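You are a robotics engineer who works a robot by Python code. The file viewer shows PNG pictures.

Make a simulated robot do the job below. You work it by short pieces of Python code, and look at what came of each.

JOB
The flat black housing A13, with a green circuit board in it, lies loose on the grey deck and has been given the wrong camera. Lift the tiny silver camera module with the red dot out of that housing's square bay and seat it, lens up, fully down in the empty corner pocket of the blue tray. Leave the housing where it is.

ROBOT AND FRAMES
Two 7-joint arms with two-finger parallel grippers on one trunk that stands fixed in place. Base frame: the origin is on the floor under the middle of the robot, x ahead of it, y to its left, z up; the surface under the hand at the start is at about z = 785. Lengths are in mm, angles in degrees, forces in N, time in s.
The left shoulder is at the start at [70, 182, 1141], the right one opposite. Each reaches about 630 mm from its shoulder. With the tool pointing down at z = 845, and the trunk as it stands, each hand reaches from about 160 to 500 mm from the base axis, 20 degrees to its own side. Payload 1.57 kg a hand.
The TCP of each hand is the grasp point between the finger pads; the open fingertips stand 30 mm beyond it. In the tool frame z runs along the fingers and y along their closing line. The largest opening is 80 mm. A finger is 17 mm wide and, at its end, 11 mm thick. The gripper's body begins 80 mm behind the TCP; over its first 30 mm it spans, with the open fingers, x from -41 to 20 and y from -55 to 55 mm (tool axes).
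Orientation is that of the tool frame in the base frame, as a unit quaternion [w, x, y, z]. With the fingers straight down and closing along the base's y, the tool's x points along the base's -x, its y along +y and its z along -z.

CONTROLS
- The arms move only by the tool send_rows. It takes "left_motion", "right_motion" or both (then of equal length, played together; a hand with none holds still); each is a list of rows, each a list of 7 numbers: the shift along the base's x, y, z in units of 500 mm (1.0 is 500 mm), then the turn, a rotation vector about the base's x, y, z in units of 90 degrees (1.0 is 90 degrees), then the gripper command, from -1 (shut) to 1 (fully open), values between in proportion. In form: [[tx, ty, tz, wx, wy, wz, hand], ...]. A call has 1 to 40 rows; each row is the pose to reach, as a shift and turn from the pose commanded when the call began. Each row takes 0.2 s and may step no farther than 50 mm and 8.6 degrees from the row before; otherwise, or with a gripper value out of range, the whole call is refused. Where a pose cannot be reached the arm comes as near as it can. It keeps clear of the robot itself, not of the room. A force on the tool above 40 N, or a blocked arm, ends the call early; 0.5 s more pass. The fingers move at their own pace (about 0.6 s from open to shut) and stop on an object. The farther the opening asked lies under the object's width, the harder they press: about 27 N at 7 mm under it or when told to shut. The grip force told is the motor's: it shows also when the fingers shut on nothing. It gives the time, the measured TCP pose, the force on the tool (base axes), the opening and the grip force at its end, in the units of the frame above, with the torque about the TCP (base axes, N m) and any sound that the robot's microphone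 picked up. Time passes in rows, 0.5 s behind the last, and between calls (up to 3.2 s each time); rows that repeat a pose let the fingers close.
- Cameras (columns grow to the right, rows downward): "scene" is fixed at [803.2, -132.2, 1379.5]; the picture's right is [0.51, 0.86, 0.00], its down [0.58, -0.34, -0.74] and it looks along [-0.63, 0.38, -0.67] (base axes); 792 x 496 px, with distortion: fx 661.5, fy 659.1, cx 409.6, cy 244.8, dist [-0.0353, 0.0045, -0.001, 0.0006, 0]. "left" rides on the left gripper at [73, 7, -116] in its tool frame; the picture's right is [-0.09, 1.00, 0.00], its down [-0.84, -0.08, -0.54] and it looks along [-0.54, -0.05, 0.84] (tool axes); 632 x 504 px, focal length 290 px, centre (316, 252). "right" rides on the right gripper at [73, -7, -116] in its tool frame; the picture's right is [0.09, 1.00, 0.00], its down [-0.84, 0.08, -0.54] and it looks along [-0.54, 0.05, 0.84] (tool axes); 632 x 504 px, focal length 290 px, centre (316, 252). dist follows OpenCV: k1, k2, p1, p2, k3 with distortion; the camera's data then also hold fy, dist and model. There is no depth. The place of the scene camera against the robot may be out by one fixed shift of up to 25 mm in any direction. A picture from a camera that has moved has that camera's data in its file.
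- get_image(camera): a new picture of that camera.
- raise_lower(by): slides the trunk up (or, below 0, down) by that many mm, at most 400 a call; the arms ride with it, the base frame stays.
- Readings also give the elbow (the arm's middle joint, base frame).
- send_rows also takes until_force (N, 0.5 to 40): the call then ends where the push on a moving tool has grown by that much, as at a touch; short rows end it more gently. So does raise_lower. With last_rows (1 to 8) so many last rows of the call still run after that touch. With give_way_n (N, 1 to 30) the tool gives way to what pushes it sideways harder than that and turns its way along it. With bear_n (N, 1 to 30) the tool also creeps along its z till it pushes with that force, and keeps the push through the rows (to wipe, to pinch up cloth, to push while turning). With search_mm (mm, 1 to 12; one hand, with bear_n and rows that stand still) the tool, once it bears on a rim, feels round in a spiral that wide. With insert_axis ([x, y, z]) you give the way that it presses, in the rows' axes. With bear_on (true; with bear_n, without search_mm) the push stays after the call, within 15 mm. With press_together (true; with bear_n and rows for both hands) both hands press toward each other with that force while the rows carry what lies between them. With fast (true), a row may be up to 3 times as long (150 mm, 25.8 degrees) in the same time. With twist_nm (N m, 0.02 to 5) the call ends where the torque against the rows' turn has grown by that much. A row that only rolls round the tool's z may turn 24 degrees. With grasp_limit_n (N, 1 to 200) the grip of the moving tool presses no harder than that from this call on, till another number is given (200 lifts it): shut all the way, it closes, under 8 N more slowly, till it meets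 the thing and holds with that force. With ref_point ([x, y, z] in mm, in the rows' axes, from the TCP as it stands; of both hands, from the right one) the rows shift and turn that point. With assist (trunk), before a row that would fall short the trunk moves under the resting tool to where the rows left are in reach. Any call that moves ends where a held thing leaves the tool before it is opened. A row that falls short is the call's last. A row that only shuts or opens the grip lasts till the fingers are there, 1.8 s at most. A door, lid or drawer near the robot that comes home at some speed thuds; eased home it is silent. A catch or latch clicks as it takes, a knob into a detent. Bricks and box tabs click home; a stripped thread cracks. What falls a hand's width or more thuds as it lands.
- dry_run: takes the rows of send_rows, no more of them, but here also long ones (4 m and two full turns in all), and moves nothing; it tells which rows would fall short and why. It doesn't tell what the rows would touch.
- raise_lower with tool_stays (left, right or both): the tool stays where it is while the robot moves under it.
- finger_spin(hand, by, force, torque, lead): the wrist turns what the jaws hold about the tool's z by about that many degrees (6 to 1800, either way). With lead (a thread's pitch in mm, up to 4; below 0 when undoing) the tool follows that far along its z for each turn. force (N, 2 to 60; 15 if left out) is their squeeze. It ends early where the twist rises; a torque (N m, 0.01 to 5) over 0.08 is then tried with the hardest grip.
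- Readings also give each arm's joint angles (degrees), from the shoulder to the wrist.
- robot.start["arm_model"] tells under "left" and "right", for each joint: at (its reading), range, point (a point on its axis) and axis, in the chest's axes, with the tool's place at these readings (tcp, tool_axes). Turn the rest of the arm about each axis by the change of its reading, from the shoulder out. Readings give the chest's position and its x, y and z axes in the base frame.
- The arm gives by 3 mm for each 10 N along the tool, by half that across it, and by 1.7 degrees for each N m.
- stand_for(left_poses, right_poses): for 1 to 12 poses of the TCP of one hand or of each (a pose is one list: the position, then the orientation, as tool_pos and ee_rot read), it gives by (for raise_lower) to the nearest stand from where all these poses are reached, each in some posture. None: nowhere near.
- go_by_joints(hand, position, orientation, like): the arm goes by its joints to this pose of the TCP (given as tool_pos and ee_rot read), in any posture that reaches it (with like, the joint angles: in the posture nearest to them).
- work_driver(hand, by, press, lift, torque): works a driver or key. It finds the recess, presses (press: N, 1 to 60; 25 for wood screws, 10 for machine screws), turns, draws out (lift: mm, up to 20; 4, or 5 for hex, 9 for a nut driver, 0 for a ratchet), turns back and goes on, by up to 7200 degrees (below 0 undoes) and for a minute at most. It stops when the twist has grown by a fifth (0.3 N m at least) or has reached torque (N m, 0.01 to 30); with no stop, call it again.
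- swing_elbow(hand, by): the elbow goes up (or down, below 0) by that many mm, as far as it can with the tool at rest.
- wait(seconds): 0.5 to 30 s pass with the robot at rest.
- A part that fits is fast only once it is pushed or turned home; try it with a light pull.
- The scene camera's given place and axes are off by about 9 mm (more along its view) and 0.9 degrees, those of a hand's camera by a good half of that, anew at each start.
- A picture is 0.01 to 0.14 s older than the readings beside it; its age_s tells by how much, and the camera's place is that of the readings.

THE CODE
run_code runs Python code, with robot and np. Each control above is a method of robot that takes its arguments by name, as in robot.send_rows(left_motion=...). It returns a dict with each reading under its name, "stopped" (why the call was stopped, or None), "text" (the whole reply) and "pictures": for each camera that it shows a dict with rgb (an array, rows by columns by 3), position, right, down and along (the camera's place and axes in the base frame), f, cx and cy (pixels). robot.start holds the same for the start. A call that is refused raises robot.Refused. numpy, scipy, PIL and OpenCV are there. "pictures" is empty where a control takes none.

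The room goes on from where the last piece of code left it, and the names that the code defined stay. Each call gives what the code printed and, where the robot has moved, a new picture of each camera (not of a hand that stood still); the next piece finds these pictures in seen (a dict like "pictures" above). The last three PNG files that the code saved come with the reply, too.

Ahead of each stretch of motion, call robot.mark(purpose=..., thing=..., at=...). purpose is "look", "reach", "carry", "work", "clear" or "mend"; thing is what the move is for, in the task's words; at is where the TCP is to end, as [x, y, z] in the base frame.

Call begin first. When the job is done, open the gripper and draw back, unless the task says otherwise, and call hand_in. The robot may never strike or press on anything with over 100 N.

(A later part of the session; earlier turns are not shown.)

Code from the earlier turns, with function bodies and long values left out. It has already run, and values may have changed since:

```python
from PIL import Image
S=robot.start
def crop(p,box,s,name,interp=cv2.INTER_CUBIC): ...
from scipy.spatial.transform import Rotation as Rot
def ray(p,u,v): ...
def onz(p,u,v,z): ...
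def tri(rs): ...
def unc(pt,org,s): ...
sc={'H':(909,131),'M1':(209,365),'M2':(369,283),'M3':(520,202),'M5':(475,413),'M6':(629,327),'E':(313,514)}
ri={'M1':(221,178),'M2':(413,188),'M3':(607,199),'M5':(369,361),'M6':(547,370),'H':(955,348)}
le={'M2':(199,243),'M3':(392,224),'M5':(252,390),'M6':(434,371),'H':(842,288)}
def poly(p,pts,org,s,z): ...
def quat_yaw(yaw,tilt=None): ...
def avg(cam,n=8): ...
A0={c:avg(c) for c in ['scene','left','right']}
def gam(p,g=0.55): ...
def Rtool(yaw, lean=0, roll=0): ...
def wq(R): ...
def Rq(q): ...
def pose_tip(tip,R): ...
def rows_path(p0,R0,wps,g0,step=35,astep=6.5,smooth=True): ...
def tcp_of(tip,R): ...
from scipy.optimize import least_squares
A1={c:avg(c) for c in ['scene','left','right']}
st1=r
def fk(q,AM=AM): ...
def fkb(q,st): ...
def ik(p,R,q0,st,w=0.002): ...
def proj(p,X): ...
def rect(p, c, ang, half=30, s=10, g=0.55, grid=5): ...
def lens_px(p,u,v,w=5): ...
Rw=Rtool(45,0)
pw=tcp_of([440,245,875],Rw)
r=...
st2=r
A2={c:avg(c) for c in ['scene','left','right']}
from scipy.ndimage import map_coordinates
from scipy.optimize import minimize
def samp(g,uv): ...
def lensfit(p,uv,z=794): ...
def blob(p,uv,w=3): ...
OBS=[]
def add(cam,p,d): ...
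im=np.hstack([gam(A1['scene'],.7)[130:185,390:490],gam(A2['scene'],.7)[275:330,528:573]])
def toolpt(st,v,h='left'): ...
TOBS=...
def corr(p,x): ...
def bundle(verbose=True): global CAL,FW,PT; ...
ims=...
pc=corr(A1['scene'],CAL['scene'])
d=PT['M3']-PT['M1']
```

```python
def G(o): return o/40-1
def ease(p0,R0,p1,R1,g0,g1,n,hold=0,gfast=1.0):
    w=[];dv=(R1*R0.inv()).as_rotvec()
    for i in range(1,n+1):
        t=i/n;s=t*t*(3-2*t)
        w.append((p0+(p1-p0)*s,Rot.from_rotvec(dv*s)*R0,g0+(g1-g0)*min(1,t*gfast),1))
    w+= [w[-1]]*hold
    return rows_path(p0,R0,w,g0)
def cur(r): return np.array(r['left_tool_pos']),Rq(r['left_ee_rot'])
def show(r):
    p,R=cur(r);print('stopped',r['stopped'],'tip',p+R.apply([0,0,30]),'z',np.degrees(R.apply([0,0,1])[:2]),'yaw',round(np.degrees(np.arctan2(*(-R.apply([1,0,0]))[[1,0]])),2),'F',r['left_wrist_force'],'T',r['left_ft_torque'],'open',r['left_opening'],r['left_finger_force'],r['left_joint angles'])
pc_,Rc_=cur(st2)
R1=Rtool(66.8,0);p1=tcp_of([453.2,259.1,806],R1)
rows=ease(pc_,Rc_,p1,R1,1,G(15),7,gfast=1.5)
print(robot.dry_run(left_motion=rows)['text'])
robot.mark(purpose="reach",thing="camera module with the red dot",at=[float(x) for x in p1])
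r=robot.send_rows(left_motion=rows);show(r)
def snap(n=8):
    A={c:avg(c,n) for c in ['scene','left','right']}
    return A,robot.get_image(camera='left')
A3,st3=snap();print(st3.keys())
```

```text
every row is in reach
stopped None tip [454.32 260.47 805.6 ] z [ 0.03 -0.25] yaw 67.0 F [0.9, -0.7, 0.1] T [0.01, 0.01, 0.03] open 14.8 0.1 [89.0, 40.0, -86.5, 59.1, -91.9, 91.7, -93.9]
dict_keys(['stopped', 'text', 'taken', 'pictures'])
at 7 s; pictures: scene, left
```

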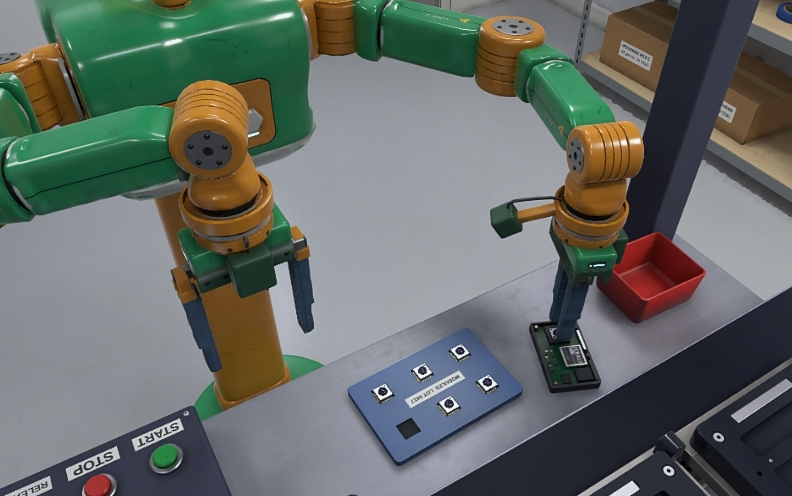

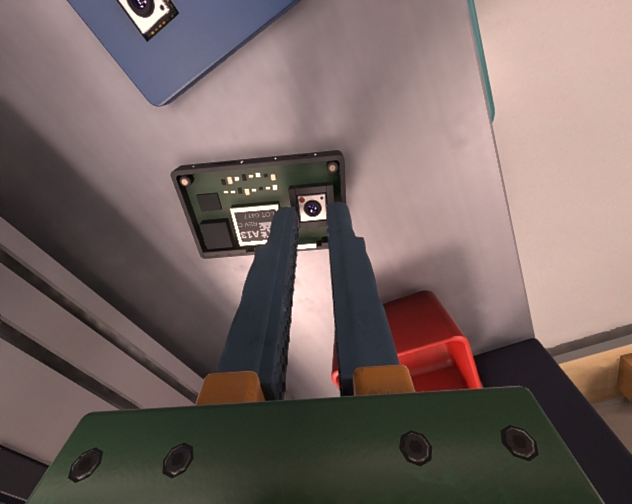

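```python
st3=r
# tool pose from a picture's camera data
def camB(p):
    B=np.stack([p['right'],p['down'],p['along']],1);U,_,Vt=np.linalg.svd(B);return U@Vt
offs=[];rots=[]
for A,st in [(A0,S),(A1,st1),(A2,st2),(A3,st3)]:
    p,R=cur(st);offs.append(R.inv().apply(A['left']['position']-p));rots.append(R.inv()*Rot.from_matrix(camB(A['left'])))
print(np.array(offs),[np.degrees(x.as_rotvec()) for x in rots])
print(r['pictures'].keys(), r['pictures']['left']['position'] if 'left' in r['pictures'] else '',A3['left']['position'],seen['left']['position'])
A3b,_=snap();print(A3b['left']['position'])
crop(gam(A3b['left'],0.6),(275,175,355,255),14,'a.png')
crop(gam(A3b['scene'],0.6),(525,295,595,365),14,'b.png')
```

```text
[[  72.92    7.21 -116.67]
 [  72.81    8.41 -115.37]
 [  72.91    7.04 -116.1 ]
 [  73.68    7.44 -115.13]] [array([-24.98, -27.22,  92.56]), array([-24.84, -27.3 ,  92.44]), array([-24.72, -27.12,  92.26]), array([-24.65, -27.14,  92.42])]
dict_keys([])  [418.6 196.2 951. ] [418.6 196.2 951. ]
[418.6 196.2 951. ]
at 7 s; pictures: a.png, b.png
```

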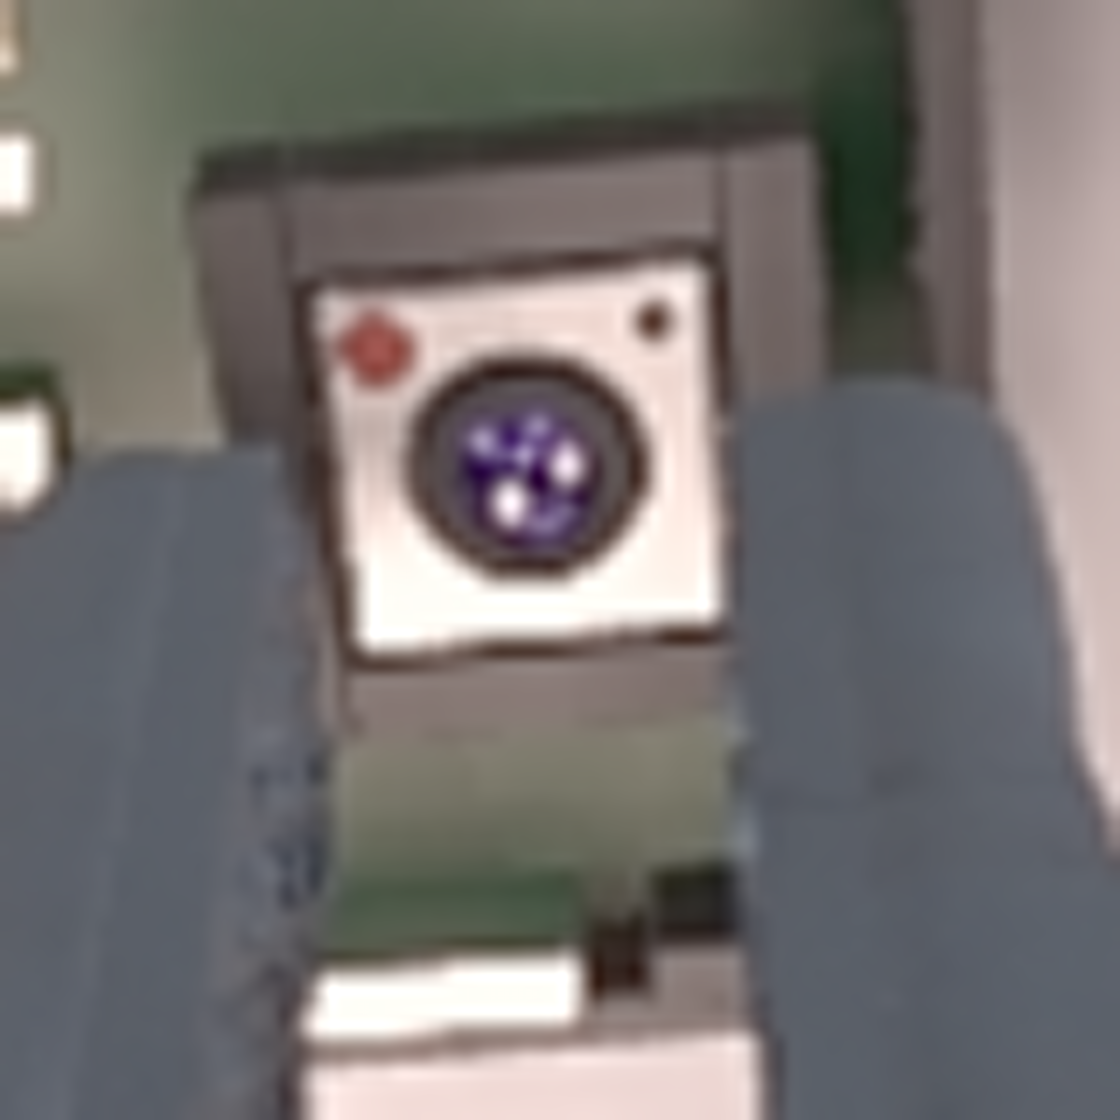

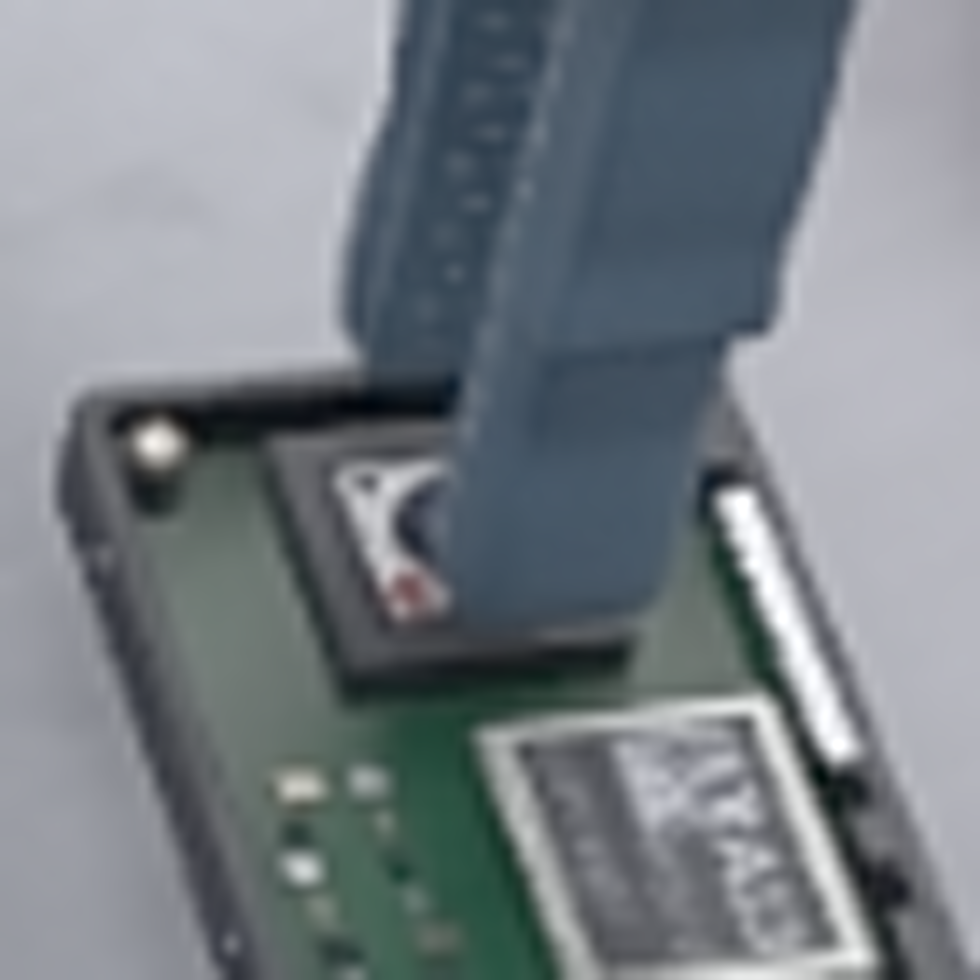

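```python
OFF=np.array([73,7.0,-116.]);RCAM=Rot.concatenate(rots).mean()
def st_from_cam(p):
    R=Rot.from_matrix(camB(p))*RCAM.inv();return {'left_tool_pos':p['position']-R.apply(OFF),'left_ee_rot':wq(R)}
for i in range(4): TOBS[i]=('left',A2['left'],st_from_cam(A2['left']))+TOBS[i][3:]
s3=st_from_cam(A3b['left'])
TOBS+=[('left',A3b['left'],s3,(1,-7.45),unc((277,447),(275,175),14)),('left',A3b['left'],s3,(1,7.45),unc((733,405),(275,175),14))]
add('left',A3b['left'],{'H':(312,208),'S1':(333,167),'S2':(184.5,181.5)})
bundle()
def intool(p,uv,z):
    st=st_from_cam(p);pp,R=cur(st);X=onz(corr(p,CAL['left']),*uv,z);return R.inv().apply(X-pp)
print('tip by cam',toolpt(s3,[0,0,30]),'by reading',toolpt(st3,[0,0,30]))
uvH=[o for o in OBS if o[2]=='H'][-1][3]
for z in [791,792.5,794]: print(z,intool(A3b['left'],uvH,z))
poly(corr(A3b['left'],CAL['left']),[(312,289),(712,257),(722,620),(359,655)],(275,175),14,PT['H'][2]-1)
# reach of the pocket from here
pc_,Rc_=cur(st3)
for lean in [0,1,1.5,2,3,4]:
    Rb=Rot.from_rotvec(np.radians(lean)*np.array([-np.sin(np.radians(18)),-np.cos(np.radians(18)),0]))*Rtool(2.3,0)
    rows=rows_path(pc_,Rc_,[(pc_+[0,0,15],Rc_,-1),(tcp_of([474,48,815],Rb),Rb,-1),(tcp_of([474,48,793],Rb),Rb,-1)],-1)
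    print(lean,Rb.apply([0,0,1]),len(rows),robot.dry_run(left_motion=rows)['text'])
```

```text
rms 0.8887624830602707 max 4.913643308213977 116 94 fw [ 7.9  29.93]
scene [-3.11 -7.4   1.2  -0.16 -0.74 -0.19 -0.07]
left [ 1.38  0.37 10.49  0.15  0.14  0.32 -0.45]
right [ 4.91 -4.95 -4.86 -0.23  1.08 -0.02  0.01]
H [453.14 258.95 792.29] [0.21 0.24 0.76]
M1 [423.49  46.   793.59] [0.55 0.46 0.77]
M2 [421.62  96.49 793.6 ] [0.43 0.36 0.76]
M3 [419.65 146.97 793.61] [0.3  0.26 0.75]
M5 [471.9   98.53 793.59] [0.38 0.32 0.76]
M6 [469.96 148.76 793.62] [0.33 0.27 0.76]
S1 [433.4  244.25 791.29] [0.19 0.22 0.75]
S2 [506.5  213.24 791.09] [0.33 0.23 0.8 ]
tool res [ 0.02 -1.19  1.76  0.33 -0.61  0.65 -0.49 -0.03  0.69 -0.86 -1.17 -0.29
 -0.5   0.28  0.85 -0.93 -1.57 -0.81 -0.82 -0.35  3.98 -0.31 -4.91  0.55]
tip by cam [453.64 259.65 804.58] by reading [454.32 260.47 805.6 ]
791 [ 0.32  0.12 43.58]
792.5 [ 0.98  0.2  42.08]
794 [ 1.64  0.27 40.59]
 centre [453.35 259.01 791.29] len [15.74 15.67 15.07 16.  ] ang [ 156.28   64.01  -22.45 -113.54]
0 [ 0.  0. -1.] 12 every row is in reach
1 [ 0.02 -0.01 -1.  ] 12 every row is in reach
1.5 [ 0.02 -0.01 -1.  ] 12 every row is in reach
2 [ 0.03 -0.01 -1.  ] 12 every row is in reach
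3 [ 0.05 -0.02 -1.  ] 12 every row is in reach
4 [ 0.07 -0.02 -1.  ] 12 every row is in reach
at 7 s; pictures: scene
```

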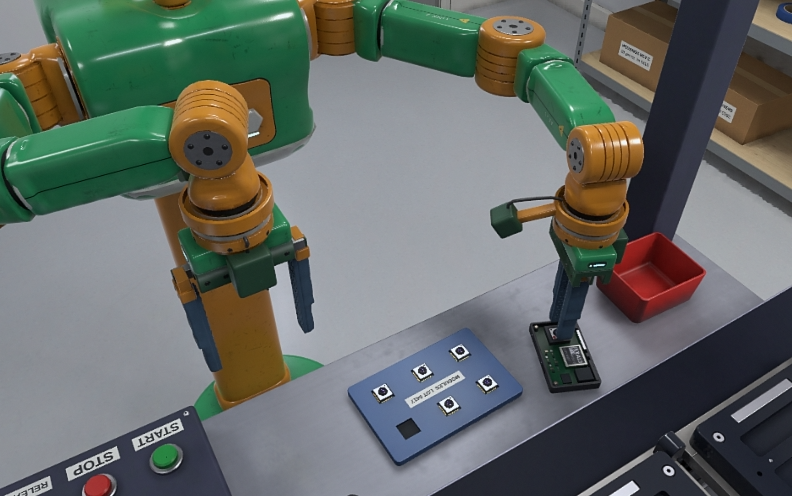

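```python
def bundle(verbose=True):
    global CAL,PT,FW,PE
    names=sorted({o[2] for o in OBS});cams=['scene','left','right']
    pics=[]
    for o in OBS:
        if o[0]!='scene' and not any(o[1] is q for q in pics): pics.append(o[1])
    idx=lambda p:[i for i,q in enumerate(pics) if q is p][0]
    X0=[]
    for n in names:
        o=[o for o in OBS if o[2]==n][-1];X0+=list(onz(o[1],*o[3],793))
    sig={'scene':[14,14,14,.8,.8,.8,.3],'left':[3,3,4,.5,.5,.5,.3],'right':[3,3,4,.5,.5,.5,.3]}
    N=24+3*len(names)
    def un(x): return {c:x[7*i:7*i+7] for i,c in enumerate(cams)},{n:x[24+3*i:27+3*i] for i,n in enumerate(names)},x[21:24],x[N:].reshape(-1,6)
    def f(x):
        C,T,fw,pe=un(x);res=[];cache={}
        for cam,p,n,uv in OBS:
            if id(p) not in cache: cache[id(p)]=corr(p,C[cam]+(np.r_[pe[idx(p)],0] if cam!='scene' else 0))
            res+=list((proj(cache[id(p)],T[n])-uv)/(.2 if cam!='right' else .4))
        for cam,p,st,(sx,y),uv in TOBS: res+=list((proj(corr(p,C[cam]),toolpt(st,[sx*fw[0],y+np.sign(y)*fw[2],fw[1]]))-uv)/(.4 if cam=='left' else .7))
        for c in cams: res+=list(C[c]/sig[c])
        res+=[(fw[0]-8.3)/.5,(fw[1]-30)/.5,fw[2]/2]
        res+=list((pe/[.4,.4,.4,.08,.08,.08]).ravel())
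        zs=[T[n][2] for n in names if n[0]=='M'];res+=list((np.array(zs)-np.mean(zs))/.1)
        return np.array(res)
    s=least_squares(f,np.r_[np.zeros(21),8.3,30,.8,X0,np.zeros(6*len(pics))],loss='soft_l1',f_scale=2)
    CAL,PT,FW,PE=un(s.x);sd=un(np.sqrt(np.diag(np.linalg.inv(s.jac.T@s.jac))))
    if verbose:
        print('rms',np.sqrt(np.mean(s.fun**2)),'max',np.abs(s.fun).max(),np.abs(s.fun).argmax(),len(OBS)*2,'fw',FW)
        for c in cams:print(c,CAL[c])
        for n in names:print(n,PT[n],sd[1][n])
        print('tool res',s.fun[2*len(OBS):2*len(OBS)+2*len(TOBS)])
bundle()
for z in [PT['H'][2]-1,PT['H'][2],PT['H'][2]+1]: print(z,intool(A3b['left'],uvH,z))
```

```text
rms 0.5152440644983963 max 2.58237207596857 134 94 fw [ 8.07 30.01  1.09]
scene [-10.48 -11.81   4.57  -0.39  -0.19  -0.14  -0.01]
left [ 1.54  0.26  6.32 -0.04  0.08  0.36 -0.05]
right [  6.14  -0.87 -10.33   0.28   0.62  -0.02  -0.04]
H [452.66 258.18 794.77] [0.43 0.43 0.93]
M1 [422.64  45.64 796.63] [0.67 0.57 0.99]
M2 [420.77  95.91 796.63] [0.57 0.49 0.99]
M3 [418.9  146.21 796.63] [0.48 0.41 0.98]
M5 [471.03  97.73 796.65] [0.64 0.53 0.99]
M6 [469.17 147.89 796.65] [0.57 0.45 0.99]
S1 [432.79 243.42 793.93] [0.4  0.4  0.92]
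S2 [505.92 212.16 793.95] [0.59 0.47 0.99]
tool res [-0.46 -0.94  1.37  0.32  0.27  0.52  0.42 -0.36 -0.72  0.53 -0.46  0.04
 -0.17  0.34  0.05  0.21 -0.03 -0.63  0.29 -0.46 -0.2   0.18 -0.43  0.19]
793.7746007523563 [ 1.68  0.24 40.81]
794.7746007523563 [ 2.13  0.3  39.81]
795.7746007523563 [ 2.57  0.35 38.82]
at 7 s; pictures: none, as the robot has not moved
```

```python
pc_,Rc_=cur(s3)
d=Rc_.apply([2.0,0.3,0]);d[2]=0
w=[(pc_+d*0.6+[0,0,-3],Rc_,G(15),1),(pc_+d+[0,0,-6],Rc_,G(15),1),(pc_+d+[0,0,-7.5],Rc_,G(15),1),(pc_+d+[0,0,-15.5],Rc_,G(15),16)]
robot.mark(purpose="reach",thing="camera module with the red dot",at=[float(x) for x in pc_+d+[0,0,-11]])
r=robot.send_rows(left_motion=rows_path(pc_,Rc_,w,G(15)),until_force=2.5);show(r);print(r['text'][:300])
st4=r;A4,_=snap();s4=st_from_cam(A4['left']);print('tip by cam',toolpt(s4,[0,0,30]))
crop(gam(A4['left'],0.6),(275,180,355,260),14,'a.png')
crop(gam(A4['scene'],0.6),(525,295,595,365),14,'b.png')
crop(gam(A4['right'],0.6),(555,235,625,305),14,'c.png')
```

```text
stopped stopped in row 13 (left hand): the force on the tool changed by as much as was asked; the commanded pose now lies on the row's line, as far along as the tool got tip [451.33 257.18 795.6 ] z [-0.13 -0.22] yaw 67.0 F [0.1, -0.4, 1.6] T [-0.04, 0.02, -0.03] open 14.8 0.0 [87.5, 39.9, -86.7, 59.8, -92.3, 90.2, -93.3]
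time_s: 10.3
left_tool_pos: [451.4, 257.3, 825.6]
left_ee_rot: [-0.002, -0.552, 0.834, -0.001]
left_wrist_force: [0.1, -0.4, 1.6]
left_ft_torque: [-0.04, 0.02, -0.03]
left_opening: 14.8
left_finger_force: 0.0
left_joint angles: [87.5, 39.9, -86.7, 59.8, -92.3, 90.2, -93.3]
left_elbow: [252.9, 305.2,
tip by cam [452.95 257.28 795.7 ]
at 10 s; pictures: scene, left, a.png, b.png, c.png
```

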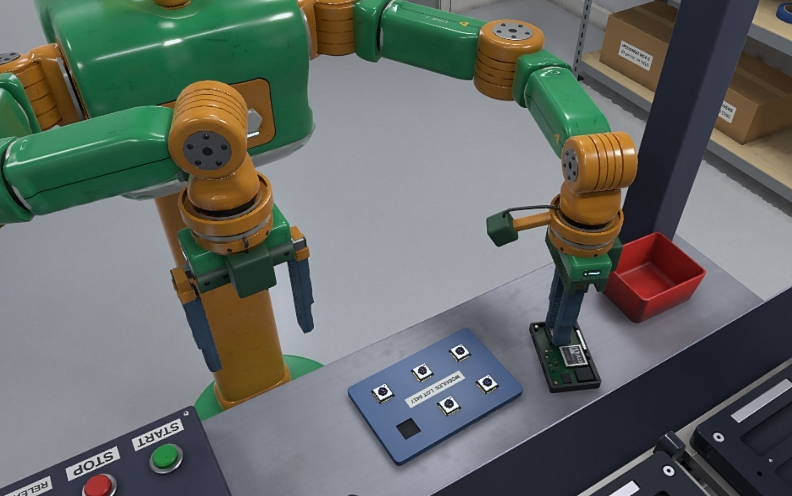

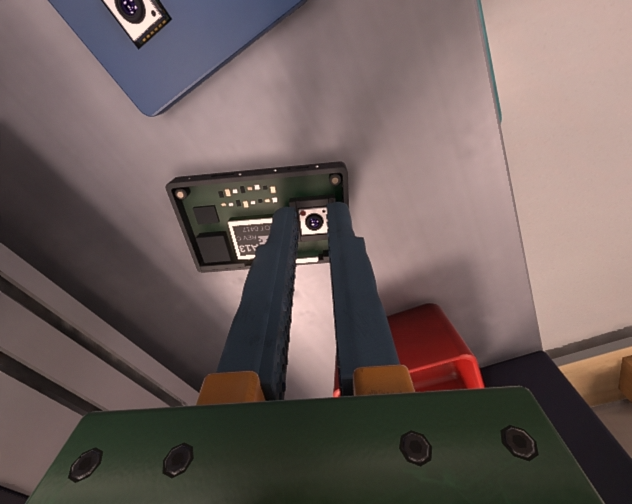

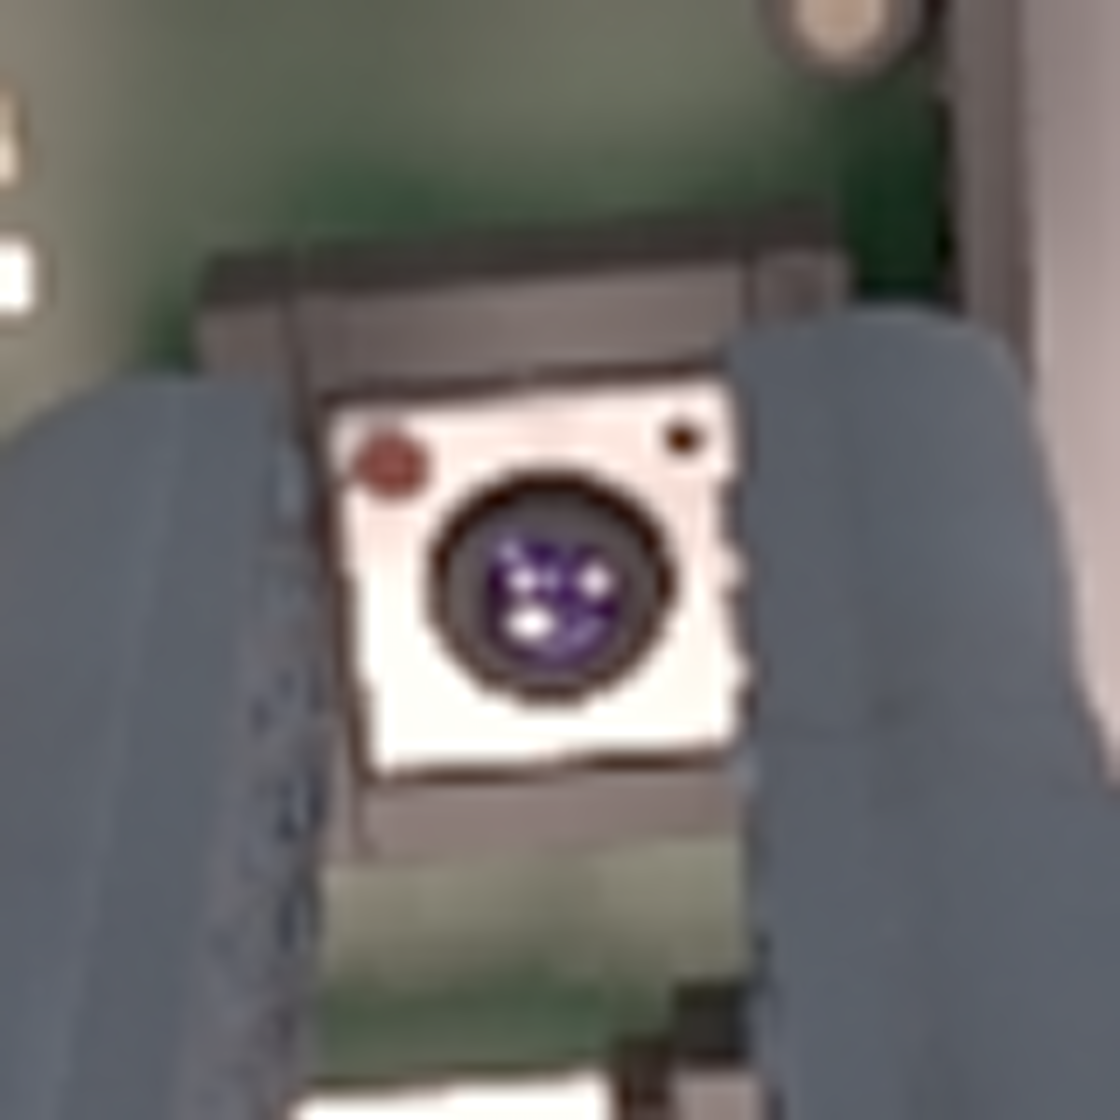

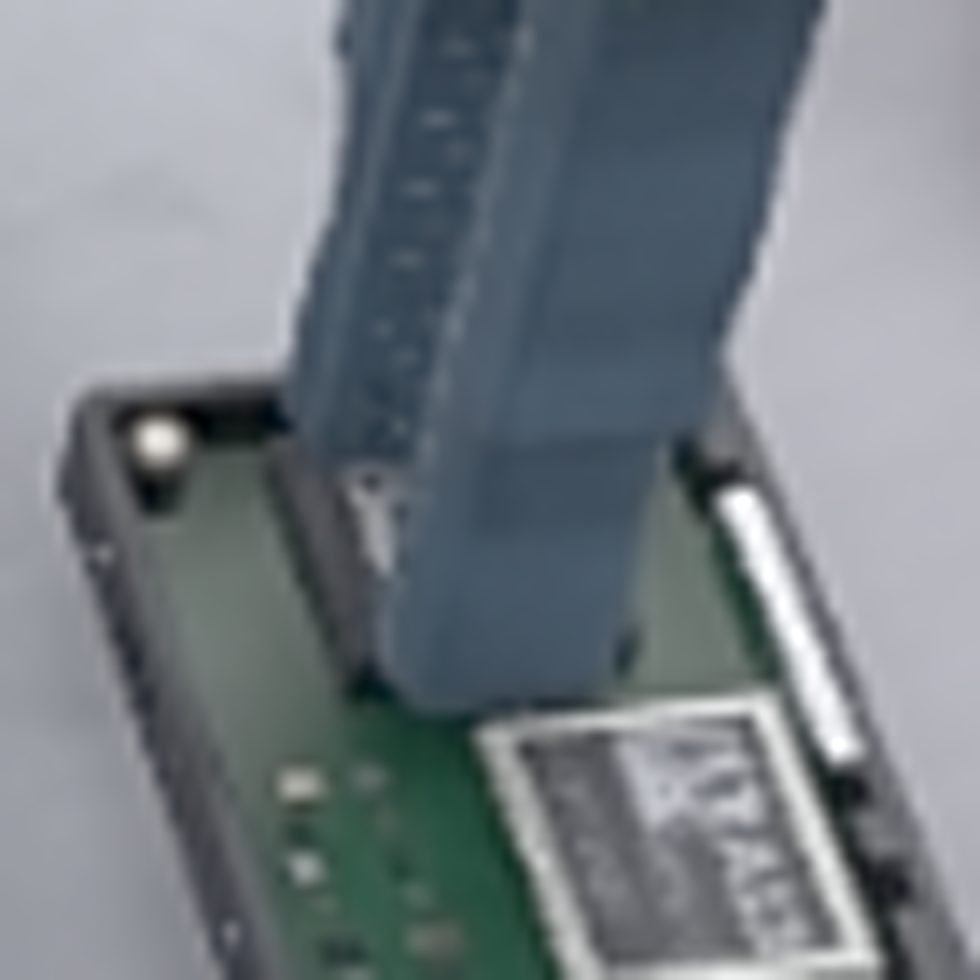

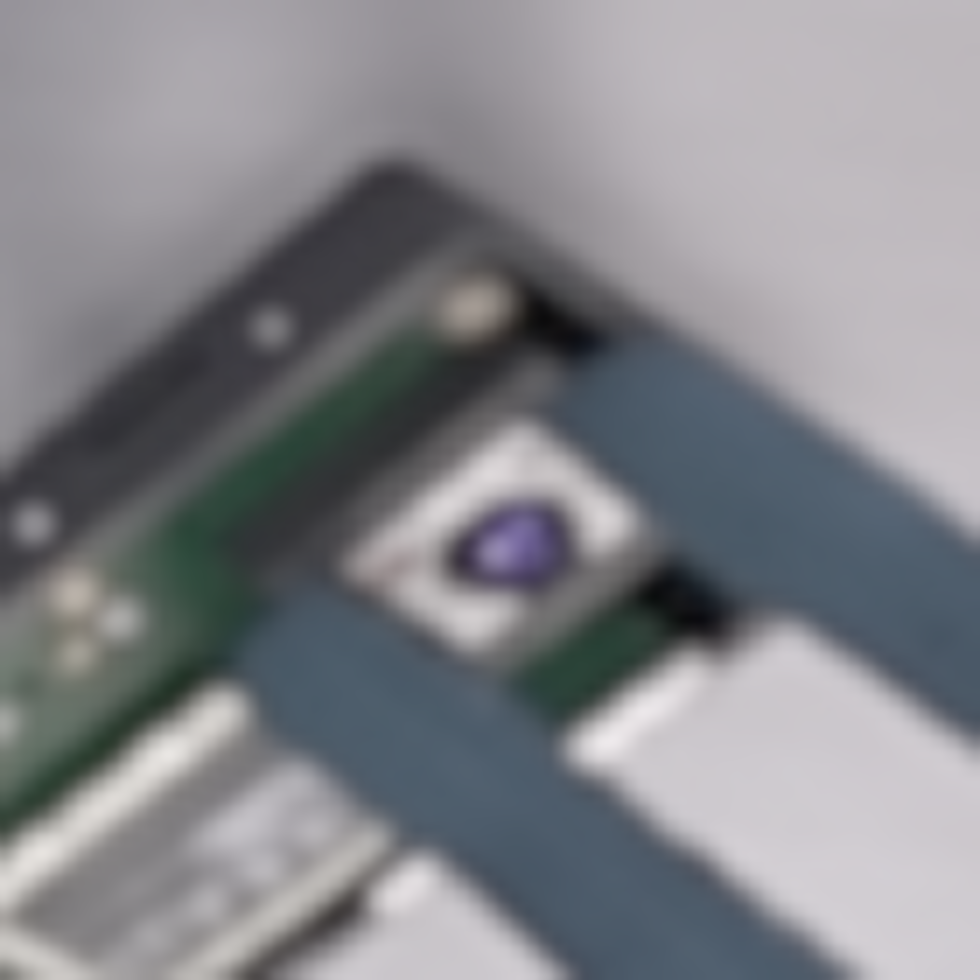

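```python
add('left',A4['left'],{'H':(314,221.5),'S1':(334.5,180.5),'S2':(180,194)})
bundle(False);uvH=[o for o in OBS if o[2]=='H'][-1][3]
e=intool(A4['left'],uvH,PT['H'][2]);print(PT['H'],e)
pc_,Rc_=cur(s4);d=Rc_.apply([0,np.clip(e[1],-.6,.6),0]);d[2]=0
robot.mark(purpose="reach",thing="camera module with the red dot",at=[float(x) for x in pc_+d])
r=robot.send_rows(left_motion=rows_path(pc_,Rc_,[(pc_+d,Rc_,-1,1),(pc_+d,Rc_,-1,5)],-1),grasp_limit_n=12);show(r)
st5=r;A5,_=snap();s5=st_from_cam(A5['left']);print('tip by cam',toolpt(s5,[0,0,30]))
crop(gam(A5['left'],0.6),(275,180,355,260),14,'a.png')
crop(gam(A5['right'],0.6),(555,235,625,305),14,'c.png')
```

```text
[452.62 258.39 795.22] [-1.62  0.79 30.47]
stopped None tip [452.05 257.73 794.7 ] z [0.1  0.06] yaw 66.84 F [0.2, 1.0, 0.9] T [0.02, 0.03, 0.01] open 7.6 18.8 [87.5, 40.1, -86.9, 60.5, -92.6, 90.2, -92.7]
tip by cam [452.79 257.58 795.28]
at 12 s; pictures: scene, left, a.png, c.png
```

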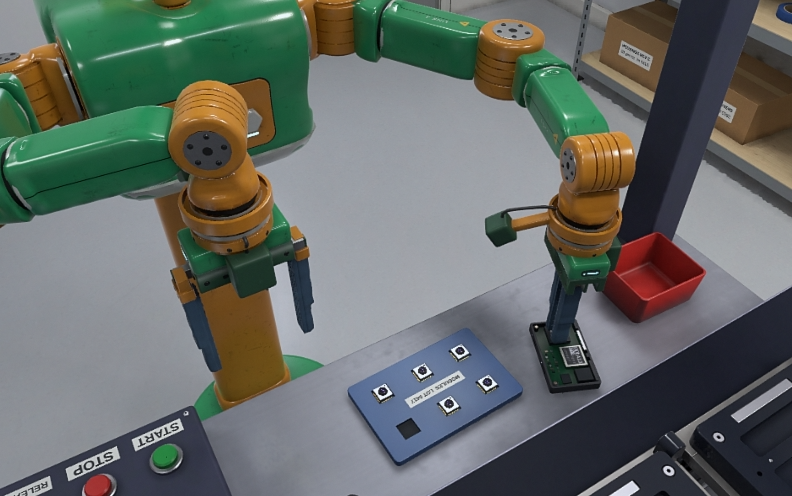

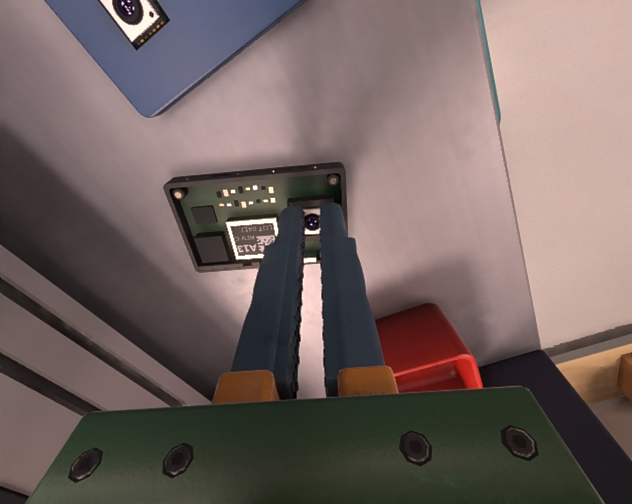

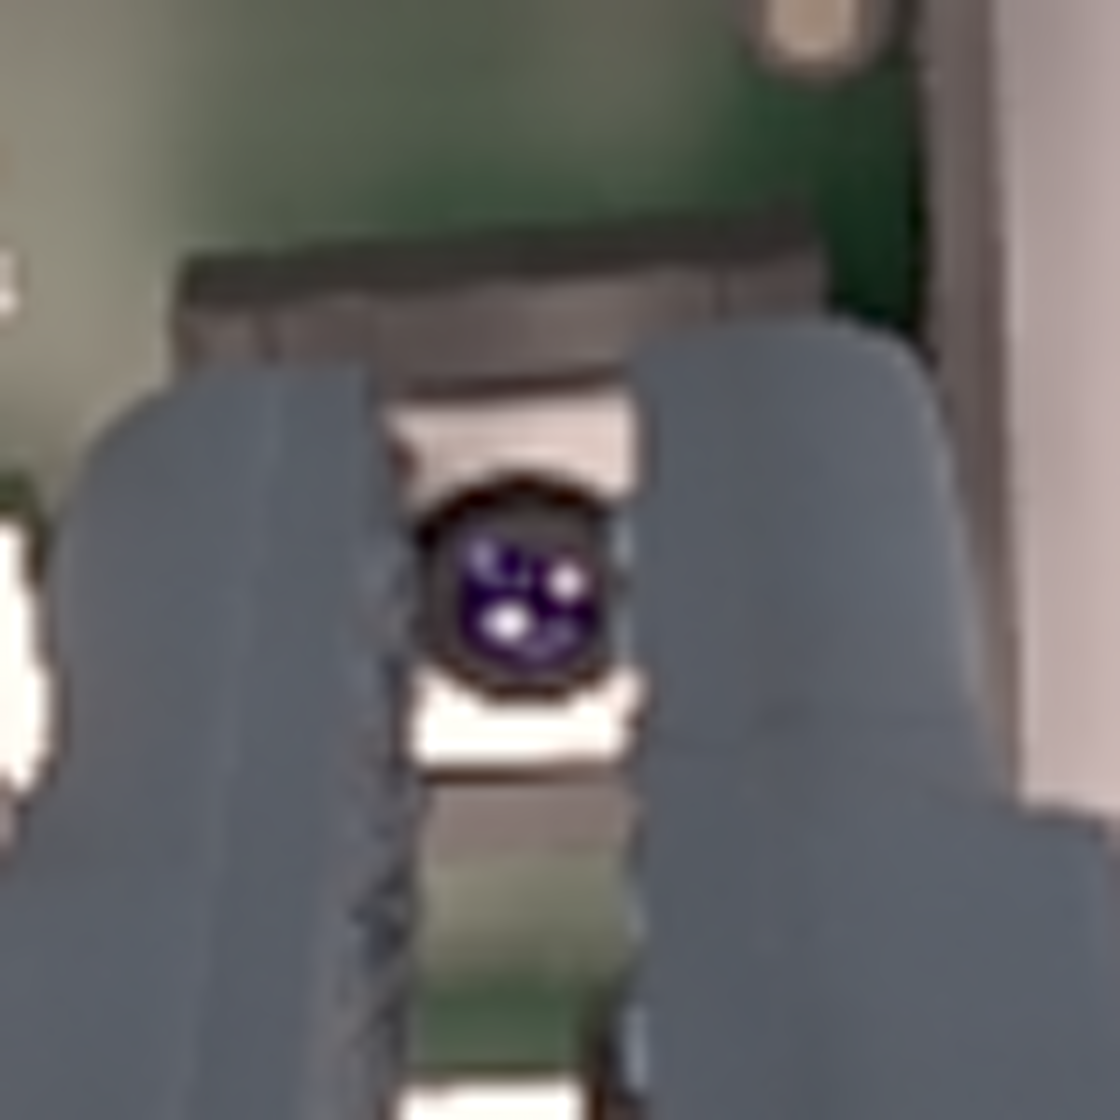

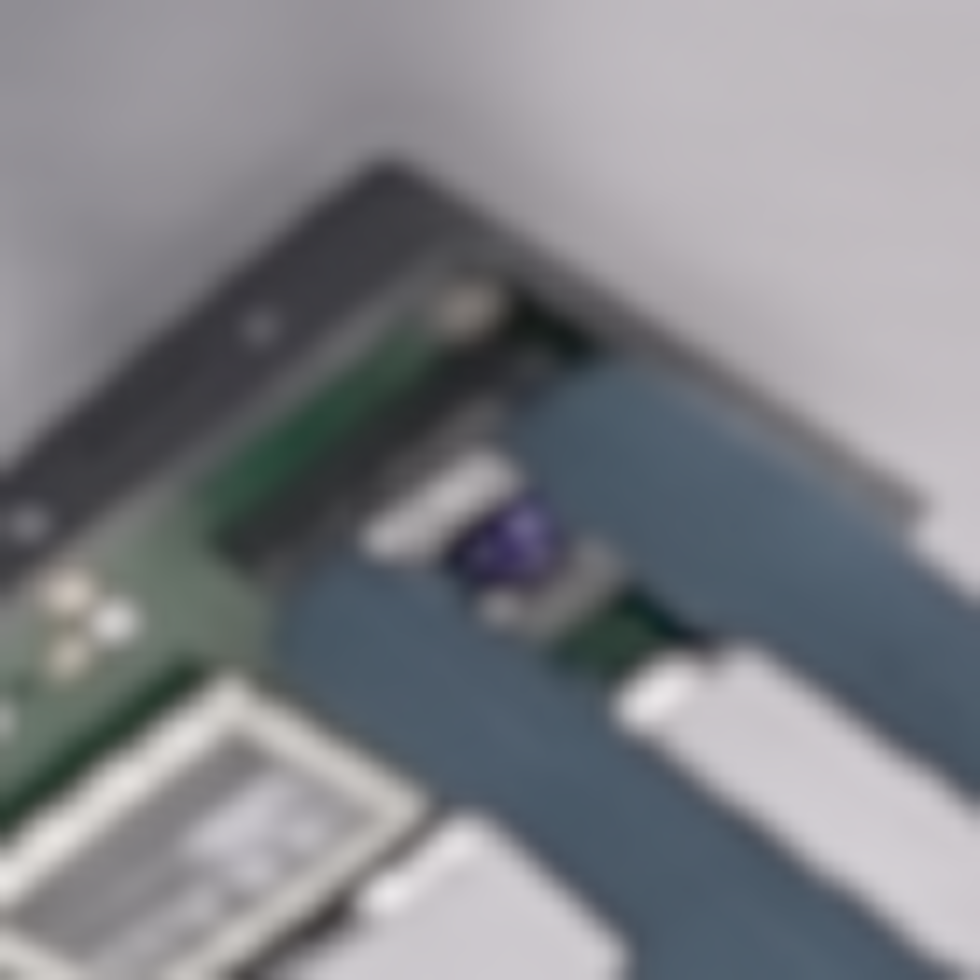

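```python
pc_,Rc_=cur(s5)
robot.mark(purpose="carry",thing="camera module with the red dot",at=[float(x) for x in pc_+[0,0,14]])
w=[(pc_+[0,0,z],Rc_,-1,1) for z in [0.7,1.8,3.2,5,7.5,11,14]]
r=robot.send_rows(left_motion=rows_path(pc_,Rc_,w,-1));show(r)
st6=r;A6,_=snap();s6=st_from_cam(A6['left']);print('tip by cam',toolpt(s6,[0,0,30]))
crop(gam(A6['left'],0.6),(275,180,355,260),14,'a.png')
crop(gam(A6['scene'],0.6),(525,295,595,365),14,'b.png')
crop(gam(A6['right'],0.6),(555,235,625,305),14,'c.png')
```

```text
stopped None tip [450.25 257.73 810.2 ] z [0.1  0.06] yaw 66.84 F [-0.3, 0.7, -0.4] T [-0.01, 0.0, -0.02] open 7.6 18.6 [89.5, 40.4, -86.4, 61.2, -92.1, 92.5, -92.4]
tip by cam [451.71 258.2  809.98]
at 14 s; pictures: scene, left, a.png, b.png, c.png
```

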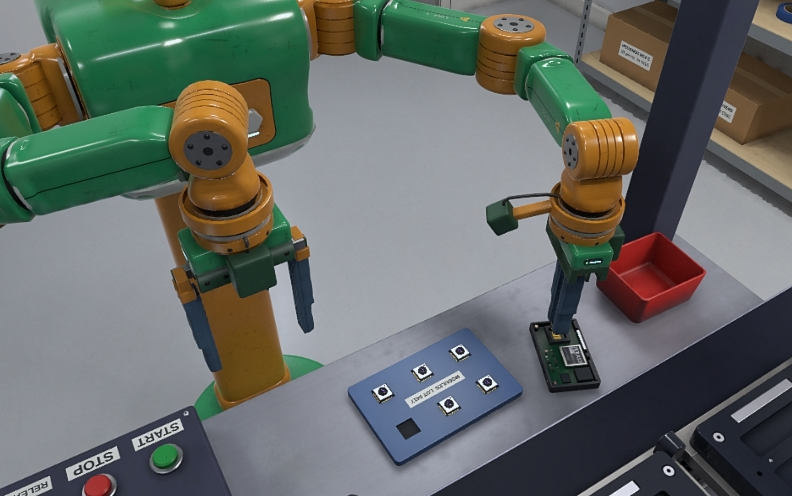

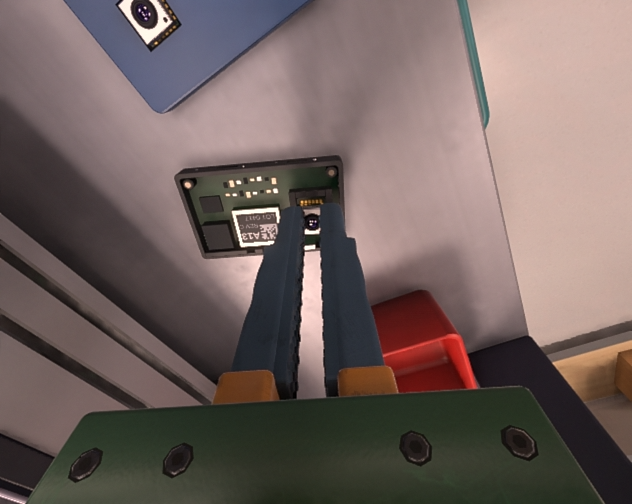

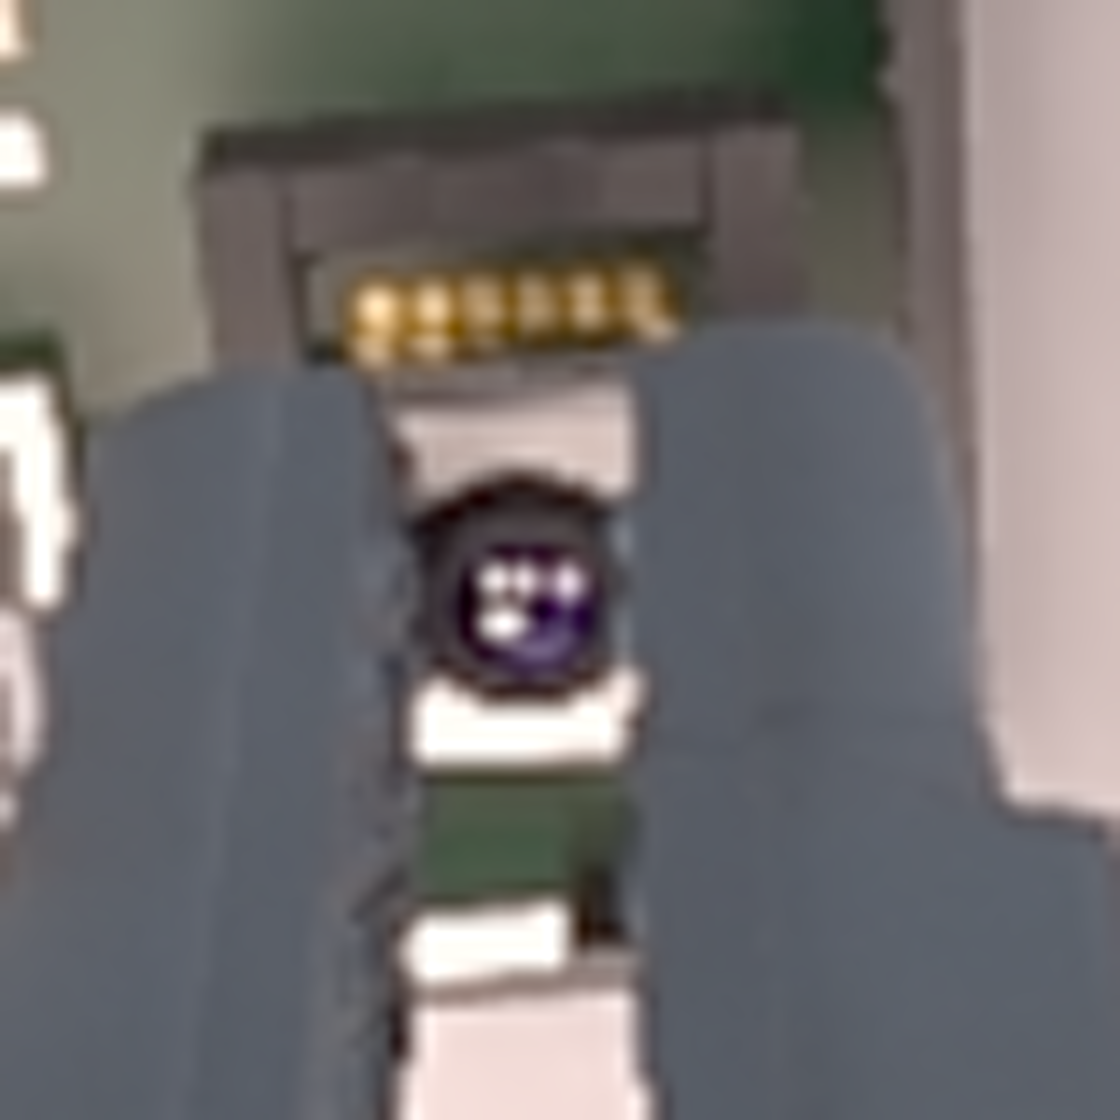

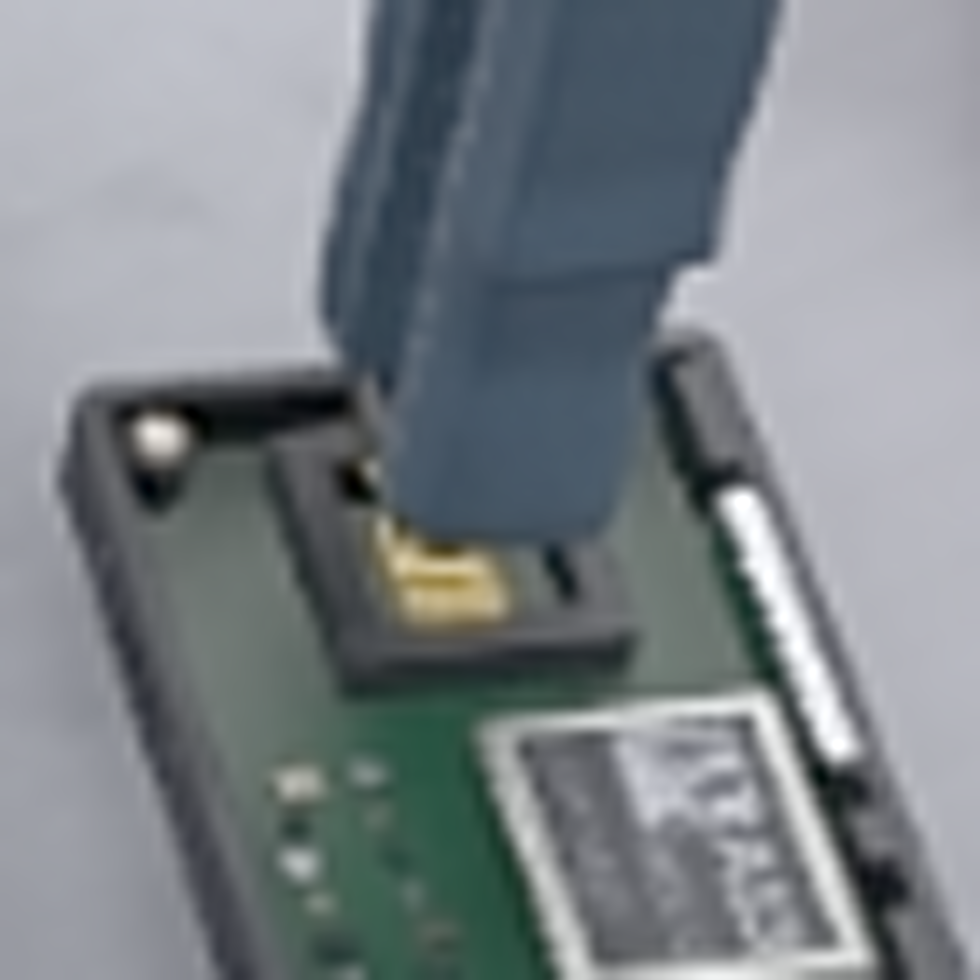

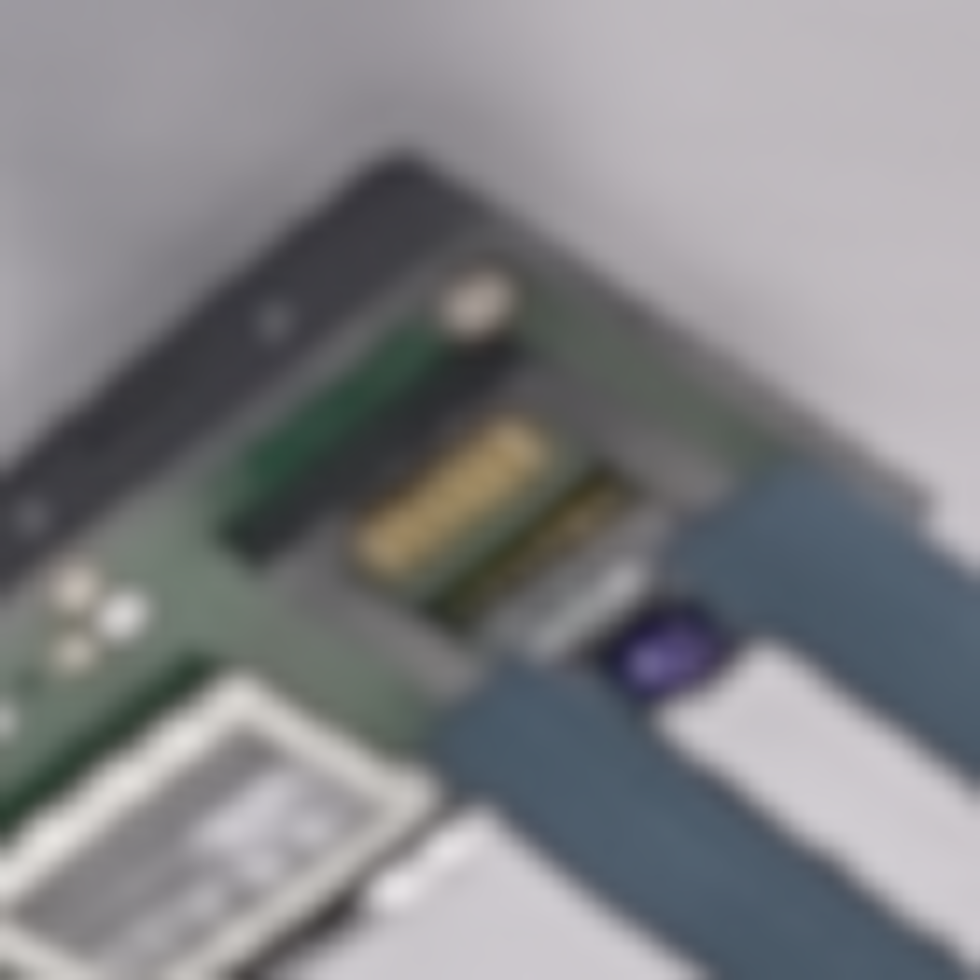

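```python
E=(2*PT['M5']-PT['M6']+PT['M1']+PT['M5']-PT['M2'])/2
d=PT['M3']-PT['M1'];yawT=np.degrees(np.arctan2(d[1],d[0]))-90;print(E,yawT)
poly(corr(A1['scene'],CAL['scene']),[(308,677),(494,569),(617,733),(432,840)],(370,370),12,E[2]-4)
pc_,Rc_=cur(s6)
Rb=Rtool(yawT-0.1,1.5)
pb=np.array([E[0],E[1],809.])-Rb.apply([-1.3,-0.2,30])
n=15;dv=(Rb*Rc_.inv()).as_rotvec();w=[]
for i in range(1,n+1):
    t=i/n;s=t*t*(3-2*t)
    w.append((pc_+(pb-pc_)*s+[0,0,16*np.sin(np.pi*t)],Rot.from_rotvec(dv*s)*Rc_,-1,1))
rows=rows_path(pc_,Rc_,w,-1);t=robot.dry_run(left_motion=rows)['text'];print(t)
assert 'every row' in t
robot.mark(purpose="carry",thing="camera module with the red dot",at=[float(x) for x in pb])
r=robot.send_rows(left_motion=rows);show(r)
st7=r;A7,_=snap();s7=st_from_cam(A7['left']);print('tip by cam',toolpt(s7,[0,0,30]),'aim',pb+Rb.apply([0,0,30]))
crop(gam(A7['left'],0.6),(275,180,355,260),14,'a.png')
crop(gam(A7['scene'],0.6),(370,380,440,450),14,'b.png')
```

```text
[472.92  48.   797.  ] 2.1657320052258626
 centre [473.13  48.15 793.  ] len [19.03 19.07 18.59 18.82] ang [  93.48    2.45  -87.26 -176.21]
every row is in reach
stopped None tip [471.    47.11 808.41] z [1.15 0.02] yaw 2.18 F [0.3, -0.1, 0.0] T [-0.01, 0.01, -0.01] open 7.6 18.7 [90.3, -2.5, -87.3, 34.4, -92.9, 90.6, -141.0]
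tip by cam [470.38  47.11 808.38] aim [471.61  48.15 808.97]
at 18 s; pictures: scene, left, a.png, b.png
```

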